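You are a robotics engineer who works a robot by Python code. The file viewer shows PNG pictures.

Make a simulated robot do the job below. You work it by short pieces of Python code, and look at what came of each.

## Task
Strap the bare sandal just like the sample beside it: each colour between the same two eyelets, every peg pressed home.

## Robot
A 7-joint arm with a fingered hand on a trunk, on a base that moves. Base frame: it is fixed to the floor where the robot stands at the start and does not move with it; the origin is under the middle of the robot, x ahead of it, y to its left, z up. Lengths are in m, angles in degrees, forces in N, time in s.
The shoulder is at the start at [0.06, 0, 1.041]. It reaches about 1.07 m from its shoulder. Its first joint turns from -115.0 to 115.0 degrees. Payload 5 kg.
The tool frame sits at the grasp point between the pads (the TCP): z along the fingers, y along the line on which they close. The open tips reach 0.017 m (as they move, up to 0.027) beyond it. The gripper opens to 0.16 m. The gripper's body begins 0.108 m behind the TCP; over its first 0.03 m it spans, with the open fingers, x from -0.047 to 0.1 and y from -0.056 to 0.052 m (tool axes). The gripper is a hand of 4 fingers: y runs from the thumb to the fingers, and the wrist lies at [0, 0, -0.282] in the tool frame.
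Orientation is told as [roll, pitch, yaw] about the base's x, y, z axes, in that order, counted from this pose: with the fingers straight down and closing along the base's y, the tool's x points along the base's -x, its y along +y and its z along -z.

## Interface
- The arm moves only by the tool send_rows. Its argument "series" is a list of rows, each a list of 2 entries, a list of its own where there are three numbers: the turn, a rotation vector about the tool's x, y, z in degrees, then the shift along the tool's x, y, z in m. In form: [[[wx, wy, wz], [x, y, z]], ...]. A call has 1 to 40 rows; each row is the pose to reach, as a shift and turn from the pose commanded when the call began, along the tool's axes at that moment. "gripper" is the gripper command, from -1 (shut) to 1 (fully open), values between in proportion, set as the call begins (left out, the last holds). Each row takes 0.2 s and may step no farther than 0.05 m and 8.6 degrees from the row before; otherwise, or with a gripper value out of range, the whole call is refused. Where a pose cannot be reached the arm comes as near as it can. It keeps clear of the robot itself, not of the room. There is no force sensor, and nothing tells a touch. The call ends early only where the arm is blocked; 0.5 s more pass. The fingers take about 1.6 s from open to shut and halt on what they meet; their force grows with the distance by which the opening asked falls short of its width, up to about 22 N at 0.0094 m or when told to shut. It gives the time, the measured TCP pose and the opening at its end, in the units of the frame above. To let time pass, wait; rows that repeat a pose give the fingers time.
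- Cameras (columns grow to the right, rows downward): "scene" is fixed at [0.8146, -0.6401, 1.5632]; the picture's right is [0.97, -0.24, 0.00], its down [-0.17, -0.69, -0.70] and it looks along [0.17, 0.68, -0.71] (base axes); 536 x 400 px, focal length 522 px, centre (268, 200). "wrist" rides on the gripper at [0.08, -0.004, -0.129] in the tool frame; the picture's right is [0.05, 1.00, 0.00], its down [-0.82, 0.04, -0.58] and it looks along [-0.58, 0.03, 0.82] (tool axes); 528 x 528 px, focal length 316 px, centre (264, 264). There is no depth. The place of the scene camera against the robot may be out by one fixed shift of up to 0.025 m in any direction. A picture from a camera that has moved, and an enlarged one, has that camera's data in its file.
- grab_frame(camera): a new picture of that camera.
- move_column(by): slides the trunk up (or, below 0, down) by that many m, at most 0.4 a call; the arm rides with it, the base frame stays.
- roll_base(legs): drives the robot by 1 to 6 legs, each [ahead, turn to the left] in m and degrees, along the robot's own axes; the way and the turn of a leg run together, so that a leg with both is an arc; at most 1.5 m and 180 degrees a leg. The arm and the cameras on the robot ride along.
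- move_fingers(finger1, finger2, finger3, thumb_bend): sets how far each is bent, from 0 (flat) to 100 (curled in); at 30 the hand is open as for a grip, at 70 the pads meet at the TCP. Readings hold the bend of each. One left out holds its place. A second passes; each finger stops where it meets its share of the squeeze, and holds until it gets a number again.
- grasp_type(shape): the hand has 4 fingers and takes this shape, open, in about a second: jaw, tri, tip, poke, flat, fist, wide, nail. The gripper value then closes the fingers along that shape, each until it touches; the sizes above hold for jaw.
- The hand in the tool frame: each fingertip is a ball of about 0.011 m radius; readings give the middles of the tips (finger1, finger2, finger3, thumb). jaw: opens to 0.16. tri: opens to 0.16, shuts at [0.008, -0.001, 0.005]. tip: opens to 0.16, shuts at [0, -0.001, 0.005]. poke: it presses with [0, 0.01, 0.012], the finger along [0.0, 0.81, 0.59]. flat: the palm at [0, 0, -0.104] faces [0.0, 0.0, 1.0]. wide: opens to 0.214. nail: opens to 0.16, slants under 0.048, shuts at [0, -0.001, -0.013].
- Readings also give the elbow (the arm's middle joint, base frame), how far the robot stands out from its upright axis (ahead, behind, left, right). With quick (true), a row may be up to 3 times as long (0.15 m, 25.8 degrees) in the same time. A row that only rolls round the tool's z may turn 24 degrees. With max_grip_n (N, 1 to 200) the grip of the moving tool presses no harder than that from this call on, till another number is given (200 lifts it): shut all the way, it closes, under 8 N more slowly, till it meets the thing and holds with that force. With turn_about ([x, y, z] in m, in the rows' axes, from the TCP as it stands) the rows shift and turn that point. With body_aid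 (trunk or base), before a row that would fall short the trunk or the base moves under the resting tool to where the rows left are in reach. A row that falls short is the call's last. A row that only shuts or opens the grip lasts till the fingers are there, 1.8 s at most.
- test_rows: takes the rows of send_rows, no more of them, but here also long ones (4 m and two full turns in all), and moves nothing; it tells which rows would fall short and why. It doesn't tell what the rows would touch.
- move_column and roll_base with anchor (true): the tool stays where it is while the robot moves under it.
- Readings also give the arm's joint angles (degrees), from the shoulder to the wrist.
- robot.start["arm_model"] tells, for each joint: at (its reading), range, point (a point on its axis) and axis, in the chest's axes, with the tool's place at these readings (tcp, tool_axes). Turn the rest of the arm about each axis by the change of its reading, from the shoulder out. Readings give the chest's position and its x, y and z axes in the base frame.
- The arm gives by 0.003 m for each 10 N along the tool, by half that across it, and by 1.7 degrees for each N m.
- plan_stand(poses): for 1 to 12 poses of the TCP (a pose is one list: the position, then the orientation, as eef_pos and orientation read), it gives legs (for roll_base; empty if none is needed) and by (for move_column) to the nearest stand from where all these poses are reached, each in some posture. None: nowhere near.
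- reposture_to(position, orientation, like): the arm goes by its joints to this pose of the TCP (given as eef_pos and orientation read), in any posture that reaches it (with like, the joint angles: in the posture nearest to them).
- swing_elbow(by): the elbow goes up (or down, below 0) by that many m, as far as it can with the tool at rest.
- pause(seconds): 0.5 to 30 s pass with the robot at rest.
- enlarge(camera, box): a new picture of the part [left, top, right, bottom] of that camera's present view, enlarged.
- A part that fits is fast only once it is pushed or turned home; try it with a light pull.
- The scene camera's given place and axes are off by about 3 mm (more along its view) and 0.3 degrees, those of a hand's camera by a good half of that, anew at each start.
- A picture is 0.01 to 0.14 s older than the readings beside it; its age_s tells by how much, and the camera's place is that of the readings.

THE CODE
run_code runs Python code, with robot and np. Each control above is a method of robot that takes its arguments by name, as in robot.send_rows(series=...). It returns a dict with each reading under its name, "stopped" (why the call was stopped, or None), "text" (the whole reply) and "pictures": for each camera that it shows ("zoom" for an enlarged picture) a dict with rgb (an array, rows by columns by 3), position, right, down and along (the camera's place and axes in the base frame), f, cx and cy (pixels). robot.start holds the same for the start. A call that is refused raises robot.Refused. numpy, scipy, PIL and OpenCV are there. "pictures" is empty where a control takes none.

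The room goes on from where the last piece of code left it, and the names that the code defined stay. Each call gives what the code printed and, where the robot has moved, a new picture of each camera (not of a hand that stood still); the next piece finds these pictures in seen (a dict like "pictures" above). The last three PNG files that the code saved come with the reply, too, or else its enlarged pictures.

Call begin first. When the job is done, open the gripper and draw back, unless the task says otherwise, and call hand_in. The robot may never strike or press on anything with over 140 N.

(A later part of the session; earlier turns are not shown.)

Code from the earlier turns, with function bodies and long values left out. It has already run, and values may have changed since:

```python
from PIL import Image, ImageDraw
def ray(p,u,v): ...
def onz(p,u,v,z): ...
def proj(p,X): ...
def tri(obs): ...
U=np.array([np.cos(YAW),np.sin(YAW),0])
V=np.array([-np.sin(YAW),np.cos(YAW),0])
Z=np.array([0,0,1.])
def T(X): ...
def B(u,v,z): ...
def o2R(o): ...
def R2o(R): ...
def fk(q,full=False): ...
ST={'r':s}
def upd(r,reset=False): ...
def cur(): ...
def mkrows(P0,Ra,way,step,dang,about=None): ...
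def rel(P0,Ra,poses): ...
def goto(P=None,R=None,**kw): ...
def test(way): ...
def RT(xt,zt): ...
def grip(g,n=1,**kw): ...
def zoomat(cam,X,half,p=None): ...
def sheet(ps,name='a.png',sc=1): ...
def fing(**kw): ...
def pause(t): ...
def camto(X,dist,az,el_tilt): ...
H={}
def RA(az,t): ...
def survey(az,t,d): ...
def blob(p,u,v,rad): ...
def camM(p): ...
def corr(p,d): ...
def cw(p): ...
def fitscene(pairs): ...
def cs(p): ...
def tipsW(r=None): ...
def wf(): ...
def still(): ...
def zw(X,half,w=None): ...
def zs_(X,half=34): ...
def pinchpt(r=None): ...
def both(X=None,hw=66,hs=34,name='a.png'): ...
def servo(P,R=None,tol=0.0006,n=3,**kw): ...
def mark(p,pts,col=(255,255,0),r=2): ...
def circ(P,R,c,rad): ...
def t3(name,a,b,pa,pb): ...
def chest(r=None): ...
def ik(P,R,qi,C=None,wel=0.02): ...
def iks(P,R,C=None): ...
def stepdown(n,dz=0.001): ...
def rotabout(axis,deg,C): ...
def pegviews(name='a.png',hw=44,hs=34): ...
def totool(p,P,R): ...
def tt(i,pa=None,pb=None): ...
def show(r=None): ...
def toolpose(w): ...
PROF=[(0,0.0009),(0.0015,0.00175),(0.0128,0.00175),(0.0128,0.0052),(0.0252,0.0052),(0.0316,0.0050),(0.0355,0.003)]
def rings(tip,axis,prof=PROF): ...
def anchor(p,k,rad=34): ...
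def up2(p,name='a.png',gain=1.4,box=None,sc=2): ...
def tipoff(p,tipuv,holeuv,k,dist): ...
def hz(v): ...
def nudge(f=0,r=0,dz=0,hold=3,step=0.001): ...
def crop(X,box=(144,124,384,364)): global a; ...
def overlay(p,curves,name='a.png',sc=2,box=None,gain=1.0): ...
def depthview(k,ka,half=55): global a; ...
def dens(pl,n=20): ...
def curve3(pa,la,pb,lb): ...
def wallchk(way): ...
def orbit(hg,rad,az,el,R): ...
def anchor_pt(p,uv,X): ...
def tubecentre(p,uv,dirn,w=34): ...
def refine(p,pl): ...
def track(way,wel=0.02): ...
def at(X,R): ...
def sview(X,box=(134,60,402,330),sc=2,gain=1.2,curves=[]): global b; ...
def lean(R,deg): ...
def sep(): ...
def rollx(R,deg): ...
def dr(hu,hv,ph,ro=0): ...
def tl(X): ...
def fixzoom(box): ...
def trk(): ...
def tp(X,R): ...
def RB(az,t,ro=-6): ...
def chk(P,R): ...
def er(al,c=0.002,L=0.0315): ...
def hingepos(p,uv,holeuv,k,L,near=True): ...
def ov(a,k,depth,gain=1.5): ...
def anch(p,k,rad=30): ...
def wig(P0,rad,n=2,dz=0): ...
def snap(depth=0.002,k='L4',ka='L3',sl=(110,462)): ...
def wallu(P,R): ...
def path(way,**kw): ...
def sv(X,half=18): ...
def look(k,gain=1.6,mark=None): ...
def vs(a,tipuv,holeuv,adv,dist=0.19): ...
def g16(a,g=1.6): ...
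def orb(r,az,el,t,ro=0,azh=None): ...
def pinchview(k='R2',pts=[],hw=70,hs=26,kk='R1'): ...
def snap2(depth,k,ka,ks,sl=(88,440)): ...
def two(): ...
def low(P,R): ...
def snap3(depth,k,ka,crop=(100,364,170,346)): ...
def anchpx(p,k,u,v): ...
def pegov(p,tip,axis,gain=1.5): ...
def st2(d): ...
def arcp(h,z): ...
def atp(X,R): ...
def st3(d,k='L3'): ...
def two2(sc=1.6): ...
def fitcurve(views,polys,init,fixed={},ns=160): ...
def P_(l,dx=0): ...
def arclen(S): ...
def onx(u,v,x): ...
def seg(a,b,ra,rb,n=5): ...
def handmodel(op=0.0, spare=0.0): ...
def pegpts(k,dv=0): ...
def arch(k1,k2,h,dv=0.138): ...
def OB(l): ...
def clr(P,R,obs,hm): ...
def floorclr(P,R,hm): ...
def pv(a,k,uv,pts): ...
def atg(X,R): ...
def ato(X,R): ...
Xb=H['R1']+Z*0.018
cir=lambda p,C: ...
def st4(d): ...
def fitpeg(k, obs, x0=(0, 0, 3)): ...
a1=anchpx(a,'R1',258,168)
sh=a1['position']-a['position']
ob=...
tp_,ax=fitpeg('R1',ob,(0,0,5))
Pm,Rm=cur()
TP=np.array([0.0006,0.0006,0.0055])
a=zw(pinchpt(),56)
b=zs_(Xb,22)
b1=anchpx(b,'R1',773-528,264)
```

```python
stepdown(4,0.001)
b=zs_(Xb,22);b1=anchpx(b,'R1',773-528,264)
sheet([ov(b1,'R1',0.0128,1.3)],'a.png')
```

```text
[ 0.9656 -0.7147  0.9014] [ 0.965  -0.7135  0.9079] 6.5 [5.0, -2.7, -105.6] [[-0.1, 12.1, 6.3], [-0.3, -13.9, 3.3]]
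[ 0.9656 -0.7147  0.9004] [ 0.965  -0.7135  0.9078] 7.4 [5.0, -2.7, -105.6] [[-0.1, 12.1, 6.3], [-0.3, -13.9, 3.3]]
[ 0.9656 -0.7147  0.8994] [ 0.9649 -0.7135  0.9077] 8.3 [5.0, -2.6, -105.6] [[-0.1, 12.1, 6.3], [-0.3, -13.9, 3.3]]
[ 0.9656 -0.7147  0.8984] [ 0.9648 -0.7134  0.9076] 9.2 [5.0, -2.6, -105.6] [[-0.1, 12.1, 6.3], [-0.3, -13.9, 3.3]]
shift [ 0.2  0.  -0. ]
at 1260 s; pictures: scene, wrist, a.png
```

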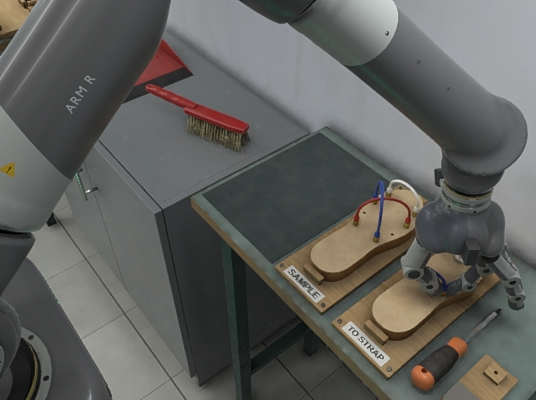

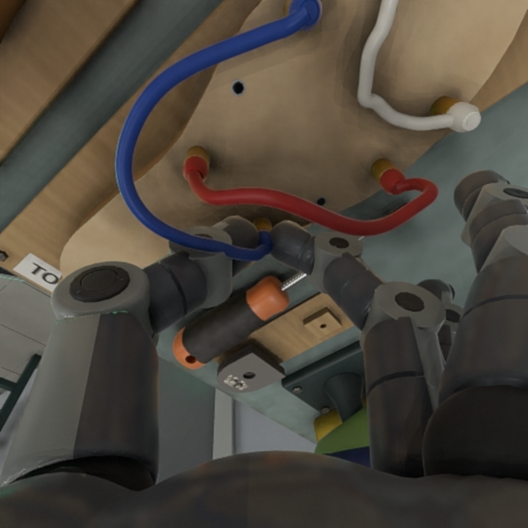

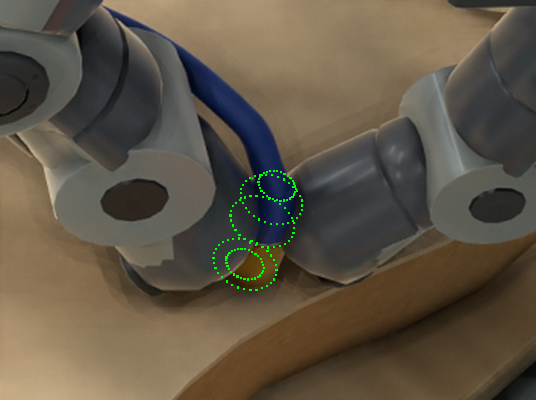

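```python
goto(ST['P']+Z*0.0085,step=0.002,hold=2,quiet=True)
grip(-0.8,4)
ims=[]
for i in range(3):
    goto(ST['P']+Z*0.012+hz(ST['R'][:,0])*0.0005,step=0.002,hold=2,quiet=True);ims.append(g16({'rgb':wf()['rgb']},1.3)[0:330,80:480])
b=zs_(B(0.99,-0.69,0.92),44)
sheet(ims+[b],'a.png');print(T(pinchpt()))
```

```text
grip -0.8 gap 0.0159 bend [2.0, 66.0, 2.0, 66.0] tips [[0.0306, 0.1249, -0.0144], [-0.0005, 0.0183, 0.0069], [-0.0305, 0.1244, -0.0154], [0.0, -0.0202, 0.0041]] None
[ 0.9657 -0.7107  0.9382]
at 1269 s; pictures: scene, wrist, a.png
```

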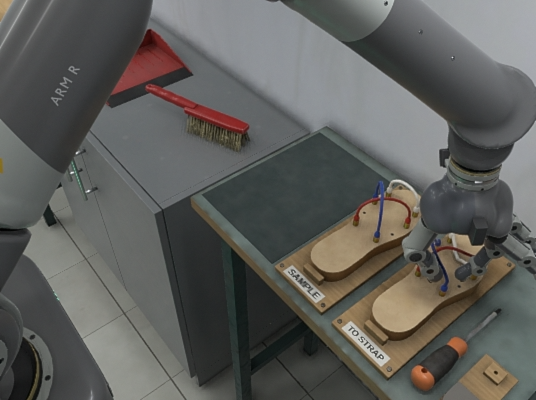

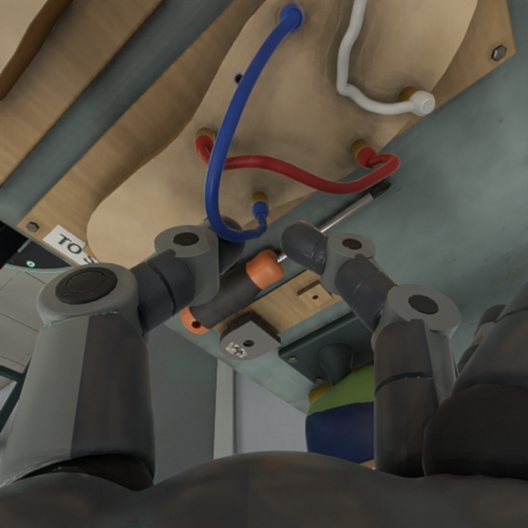

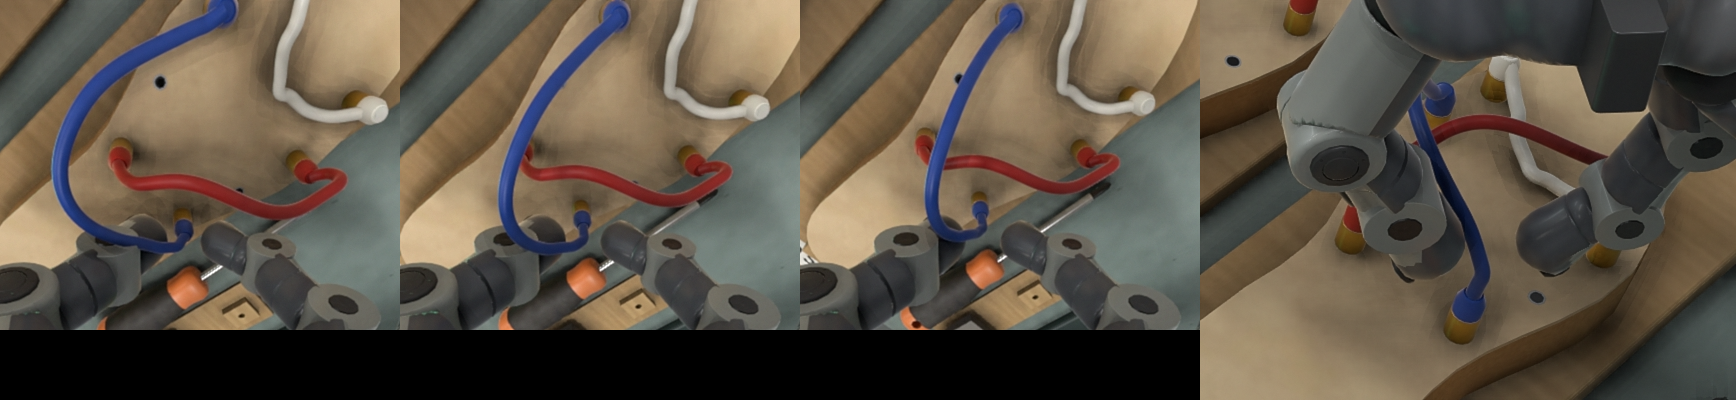

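```python
ims=[]
rt=hz(ST['R'][:,1]);fw=np.cross(Z,rt)
for d in (rt*0.007+fw*0.005+Z*0.003,rt*0.007+fw*0.002,rt*0.006):
    goto(ST['P']+d,step=0.0015,hold=3,quiet=True);ims.append(g16({'rgb':wf()['rgb']},1.3)[0:330,80:480])
b=zs_(B(0.99,-0.69,0.92),44)
sheet(ims+[b],'a.png');print(T(pinchpt()))
```

```text
[ 0.9842 -0.7185  0.9393]
at 1274 s; pictures: scene, wrist, a.png
```

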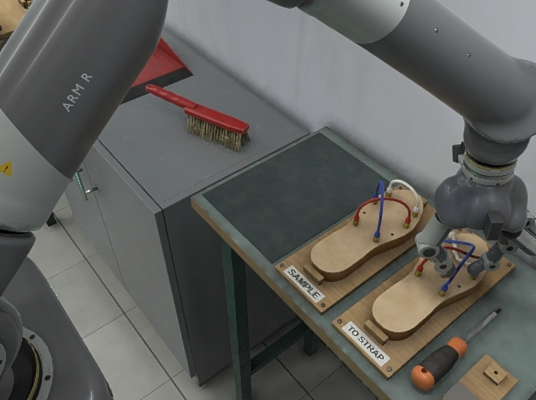

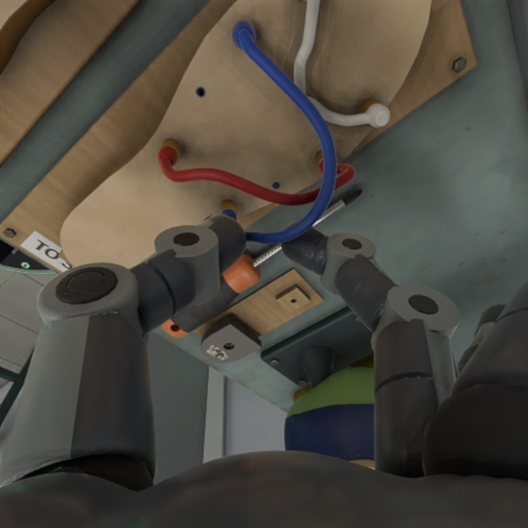

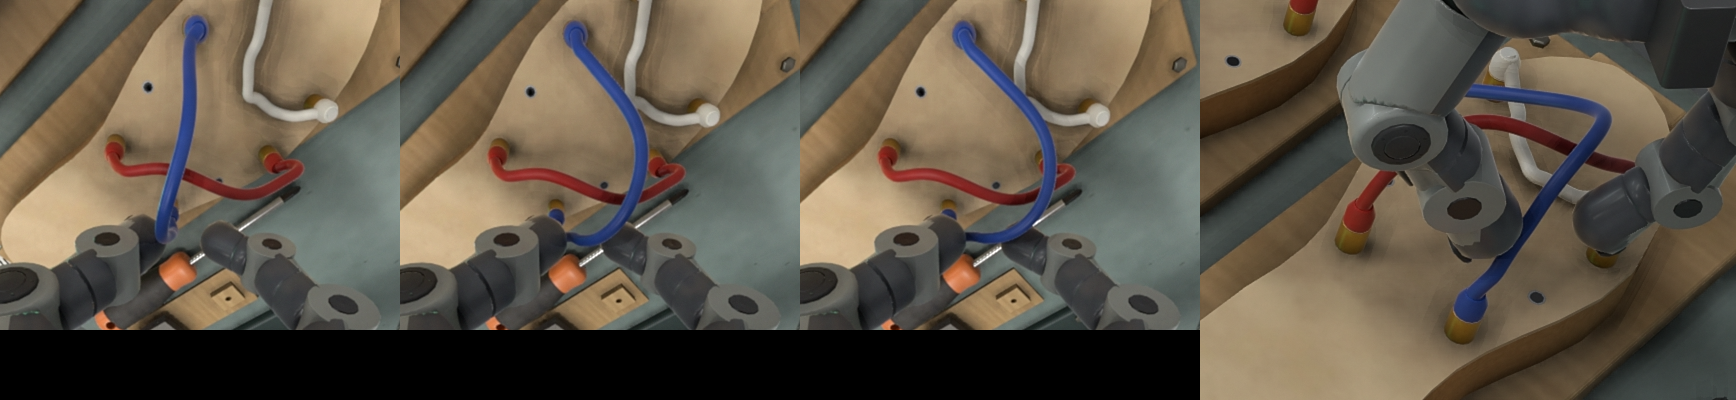

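```python
goto(ST['P']-fw*0.03+Z*0.004-rt*0.002,step=0.002,hold=1,quiet=True)
goto(ST['P']+Z*0.06,step=0.008,hold=1,quiet=True)
goto(B(0.985,-0.70,1.05),RB(45,0,0),step=0.012,dang=3,hold=3)
X=B(1.015,-0.685,0.92)
aw2=zw(X,80);b=zs_(X,44);b2=zs_(X+V*0.138,44)
sheet([g16(aw2,1.3),b,b2],'a.png')
```

```text
t 1281.2 uvz [ 0.9839 -0.6982  1.0511] ori [-0.3, 0.0, -110.4] gap 0.0153 stop None q [-14.4, 40.5, -41.9, 83.5, 5.6, 79.2, -9.5] | cmd-meas [ 1.1377 -1.8372 -1.1   ] 0.32
    elbow [ 0.6575 -0.5184  1.4542]
at 1281 s; pictures: scene, wrist, a.png
```

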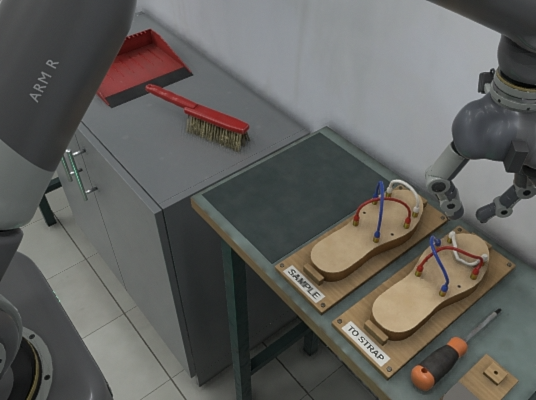

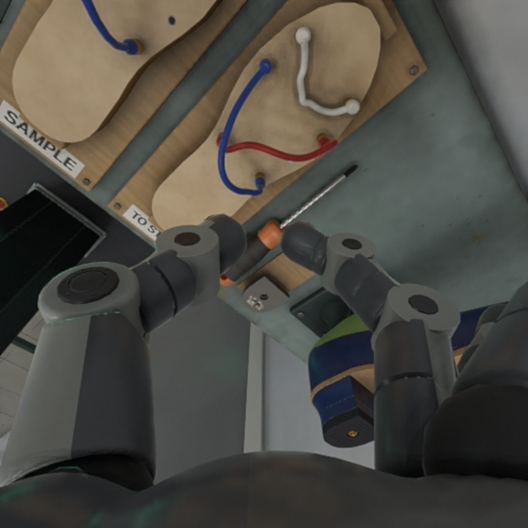

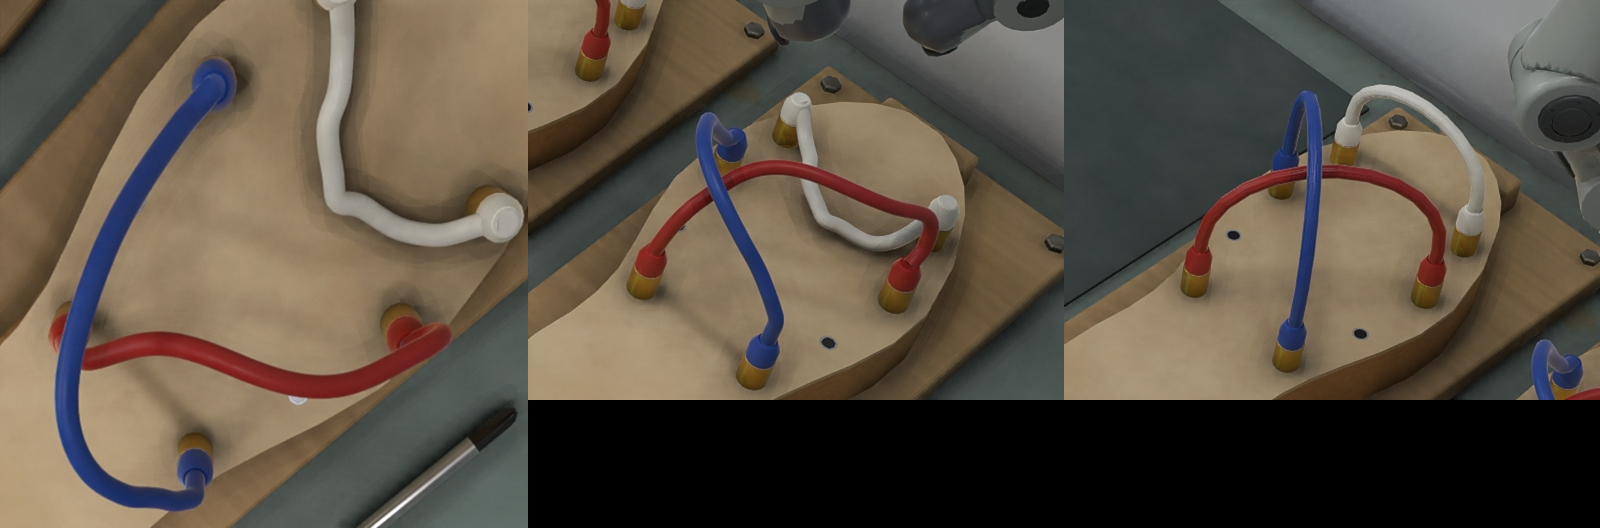

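```python
def pegsheet(dv,name):
    z0=zs_(H['R2']+V*dv,16);c=blob(z0,*proj(z0,H['R2']+V*dv),40);shs=H['R2']+V*dv-onz(z0,*c,H['R2'][2]);print(T(shs)*1000)
    out=[]
    for k in ['L1','R3','R1','L3','L4','R4']:
        Xk=H[k]+V*dv;p=zs_(Xk+Z*0.01,12);p['position']=p['position']+shs;c=proj(p,Xk+Z*0.011).astype(int)
        out.append(overlay(p,rings(Xk-Z*0.0128,Z,PROF[3:5]+PROF[6:]),name=None,sc=1,gain=1.2,box=(c[0]-110,c[1]-140,c[0]+110,c[1]+140)))
    return np.hstack(out)
Image.fromarray(np.vstack([pegsheet(0,''),pegsheet(0.138,'')])).save('a.png')
```

```text
[-0.0488  0.0008  0.    ]
[1.0447 0.4978 0.    ]
at 1281 s; pictures: a.png
```

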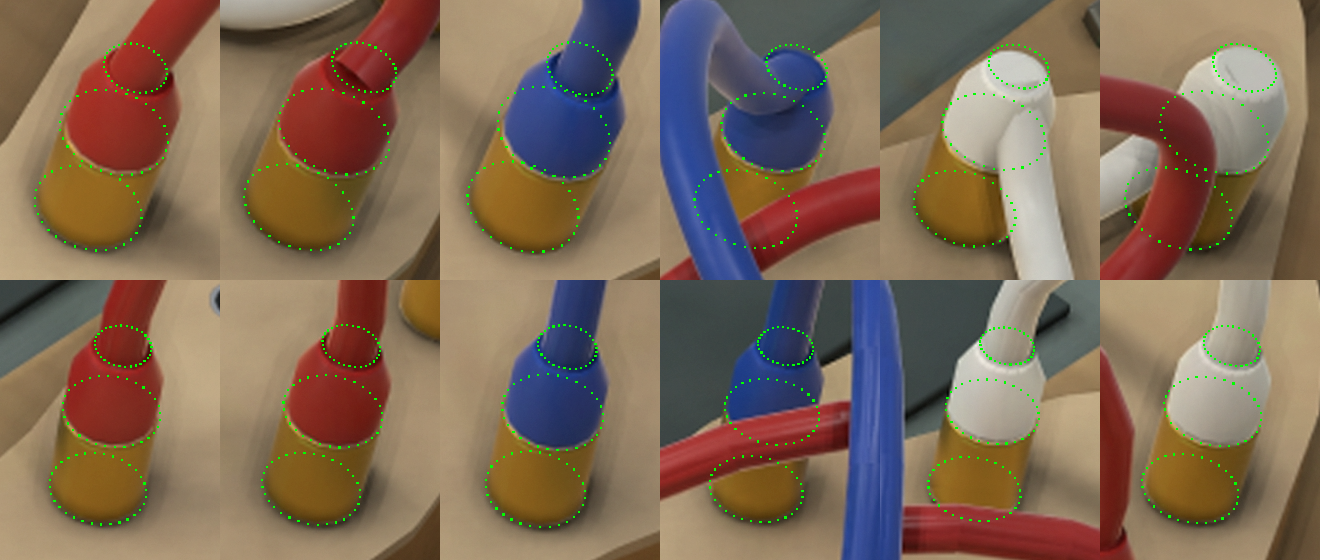

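```python
goto(B(0.90,-0.70,1.12),RB(45,15,0),step=0.02,dang=4,hold=1,quiet=True)
way=[(B(0.80,-0.72,1.16),RB(30,25,0))]
test(way)
path(way,step=0.02,dang=4,hold=2)
grip(1,4,max_grip_n=200)
robot.pause(seconds=8)
s=robot.grab_frame(camera='scene')['pictures']['scene']
s0=robot.start['pictures']['scene']
Image.fromarray(np.hstack([s0['rgb'],s['rgb']])).resize((1608,600),Image.LANCZOS).save('a.png')
```

```text
every row is in reach
fingertips at the last pose, as now bent (base frame): [[1.139, -0.378, 1.186], [1.042, -0.331, 1.154], [1.107, -0.423, 1.16], [1.009, -0.309, 1.156]]
t 1284.9 uvz [ 0.7998 -0.7176  1.1589] ori [0.0, 25.0, -126.0] gap 0.0153 stop None q [-13.9, -5.7, -46.4, 122.4, 6.8, 60.6, -1.7] | cmd-meas [ 0.1667 -2.403   1.1   ] 0.5
    elbow [ 0.379  -0.5898  1.57  ]
grip 1 gap 0.1598 bend [2.0, 29.0, 2.0, 30.0] tips [[0.0306, 0.1249, -0.0144], [-0.0001, 0.0904, 0.0056], [-0.0295, 0.1254, -0.0153], [0.0001, -0.0931, 0.0041]] None
at 1295 s; pictures: scene, wrist, a.png
```

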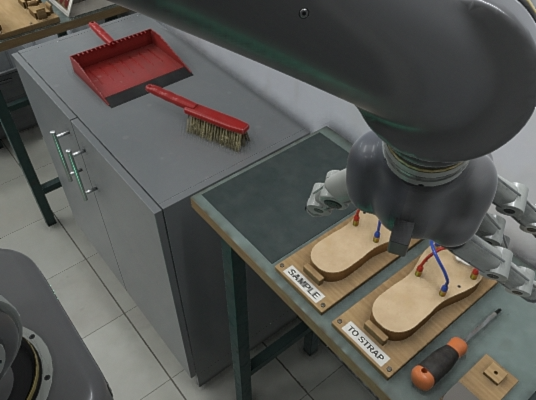

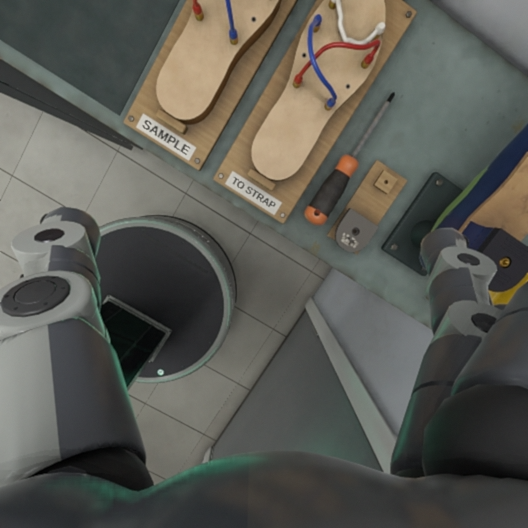

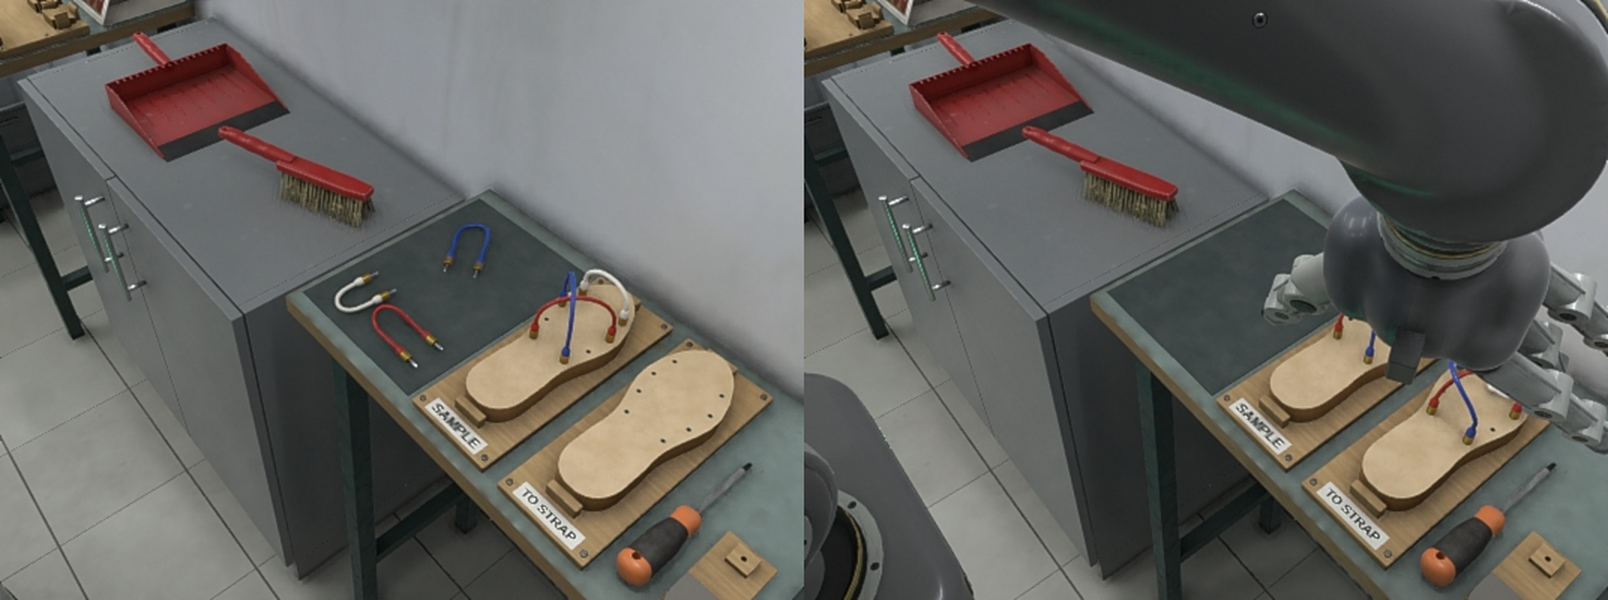

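```python
way=[(B(0.90,-0.62,1.12),RB(5,35,0))]
test(way);path(way,step=0.02,dang=4,hold=2)
w=wf();a=zw(B(1.01,-0.615,0.91),110,w)
way=[(B(0.82,-0.40,1.17),RB(5,25,0))]
test(way);path(way,step=0.025,dang=4,hold=2)
b=zs_(B(1.0,-0.62,0.91),80)
sheet([g16(a,1.2),b],'a.png',1.4)
Image.fromarray(pegsheet(0,'')).save('b.png')
```

```text
every row is in reach
fingertips at the last pose, as now bent (base frame): [[1.15, -0.291, 1.149], [1.123, -0.268, 1.115], [1.107, -0.315, 1.115], [1.032, -0.108, 1.117]]
t 1297.0 uvz [ 0.8988 -0.6176  1.1206] ori [-0.4, 35.1, -150.9] gap 0.16 stop None q [-19.2, -1.7, -30.4, 130.5, 21.9, 22.0, 44.8] | cmd-meas [ 1.203  -2.3638 -0.6   ] 0.38
    elbow [ 0.4122 -0.5708  1.5684]
every row is in reach
fingertips at the last pose, as now bent (base frame): [[0.991, -0.121, 1.197], [0.959, -0.101, 1.165], [0.944, -0.148, 1.171], [0.868, 0.059, 1.167]]
t 1299.6 uvz [ 0.8209 -0.4003  1.1714] ori [-0.2, 24.9, -150.7] gap 0.16 stop None q [-25.2, -8.7, 0.1, 125.3, -25.2, 47.2, 106.2] | cmd-meas [-0.9249  0.272  -1.4   ] 0.24
    elbow [ 0.3685 -0.5676  1.5692]
[-0.0501  0.0042  0.    ]
at 1300 s; pictures: scene, wrist, a.png, b.png
```

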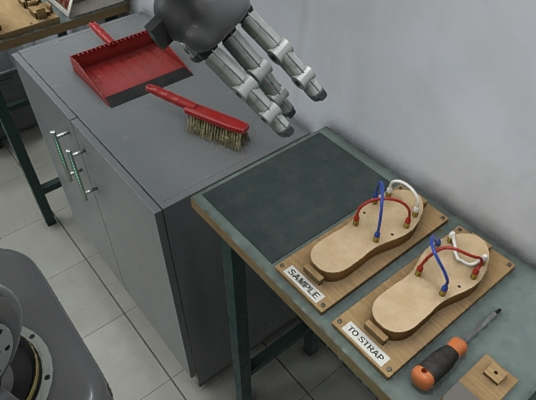

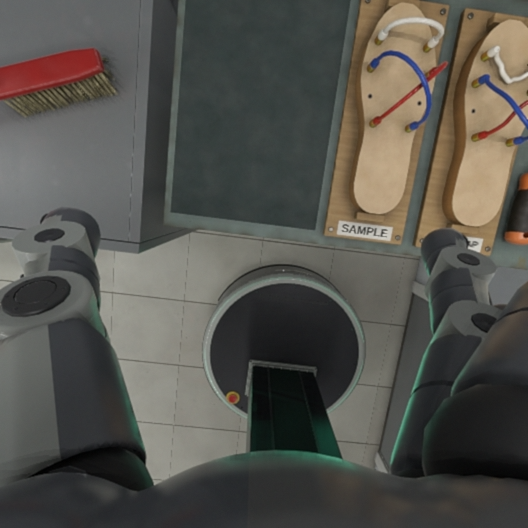

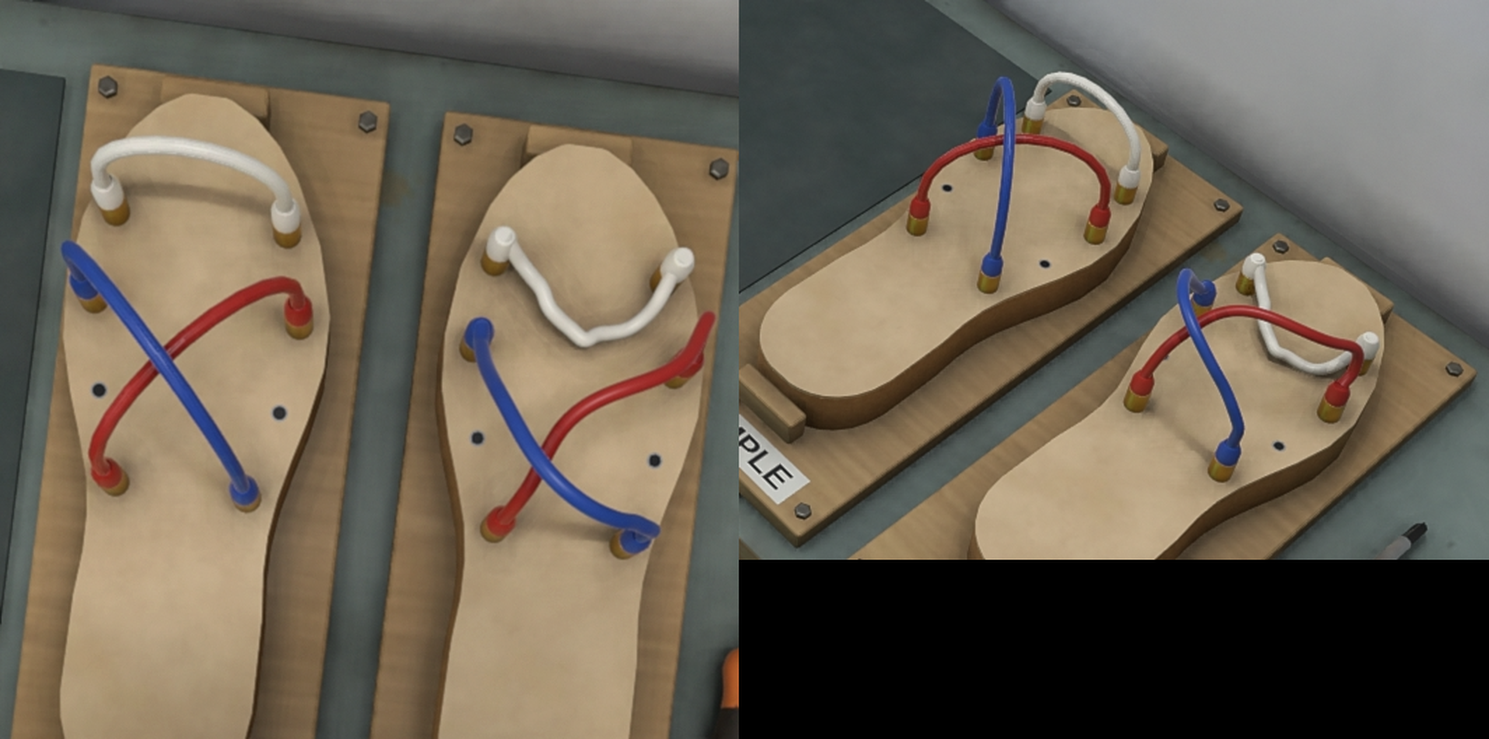

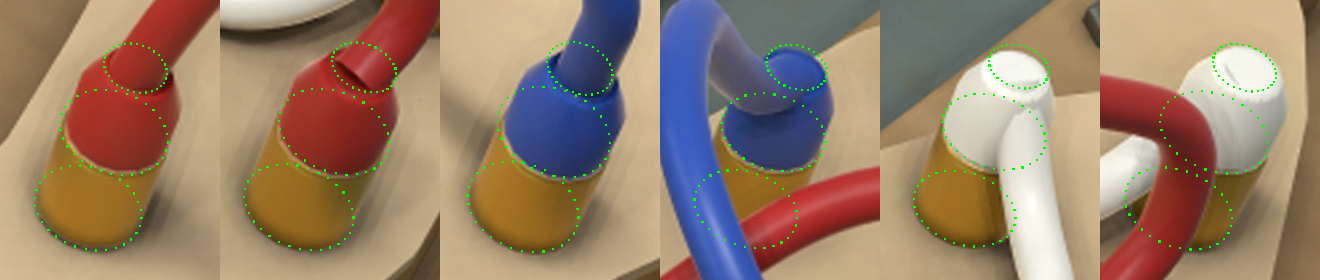

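Request:
hand_in()

```text
Handed in.
```

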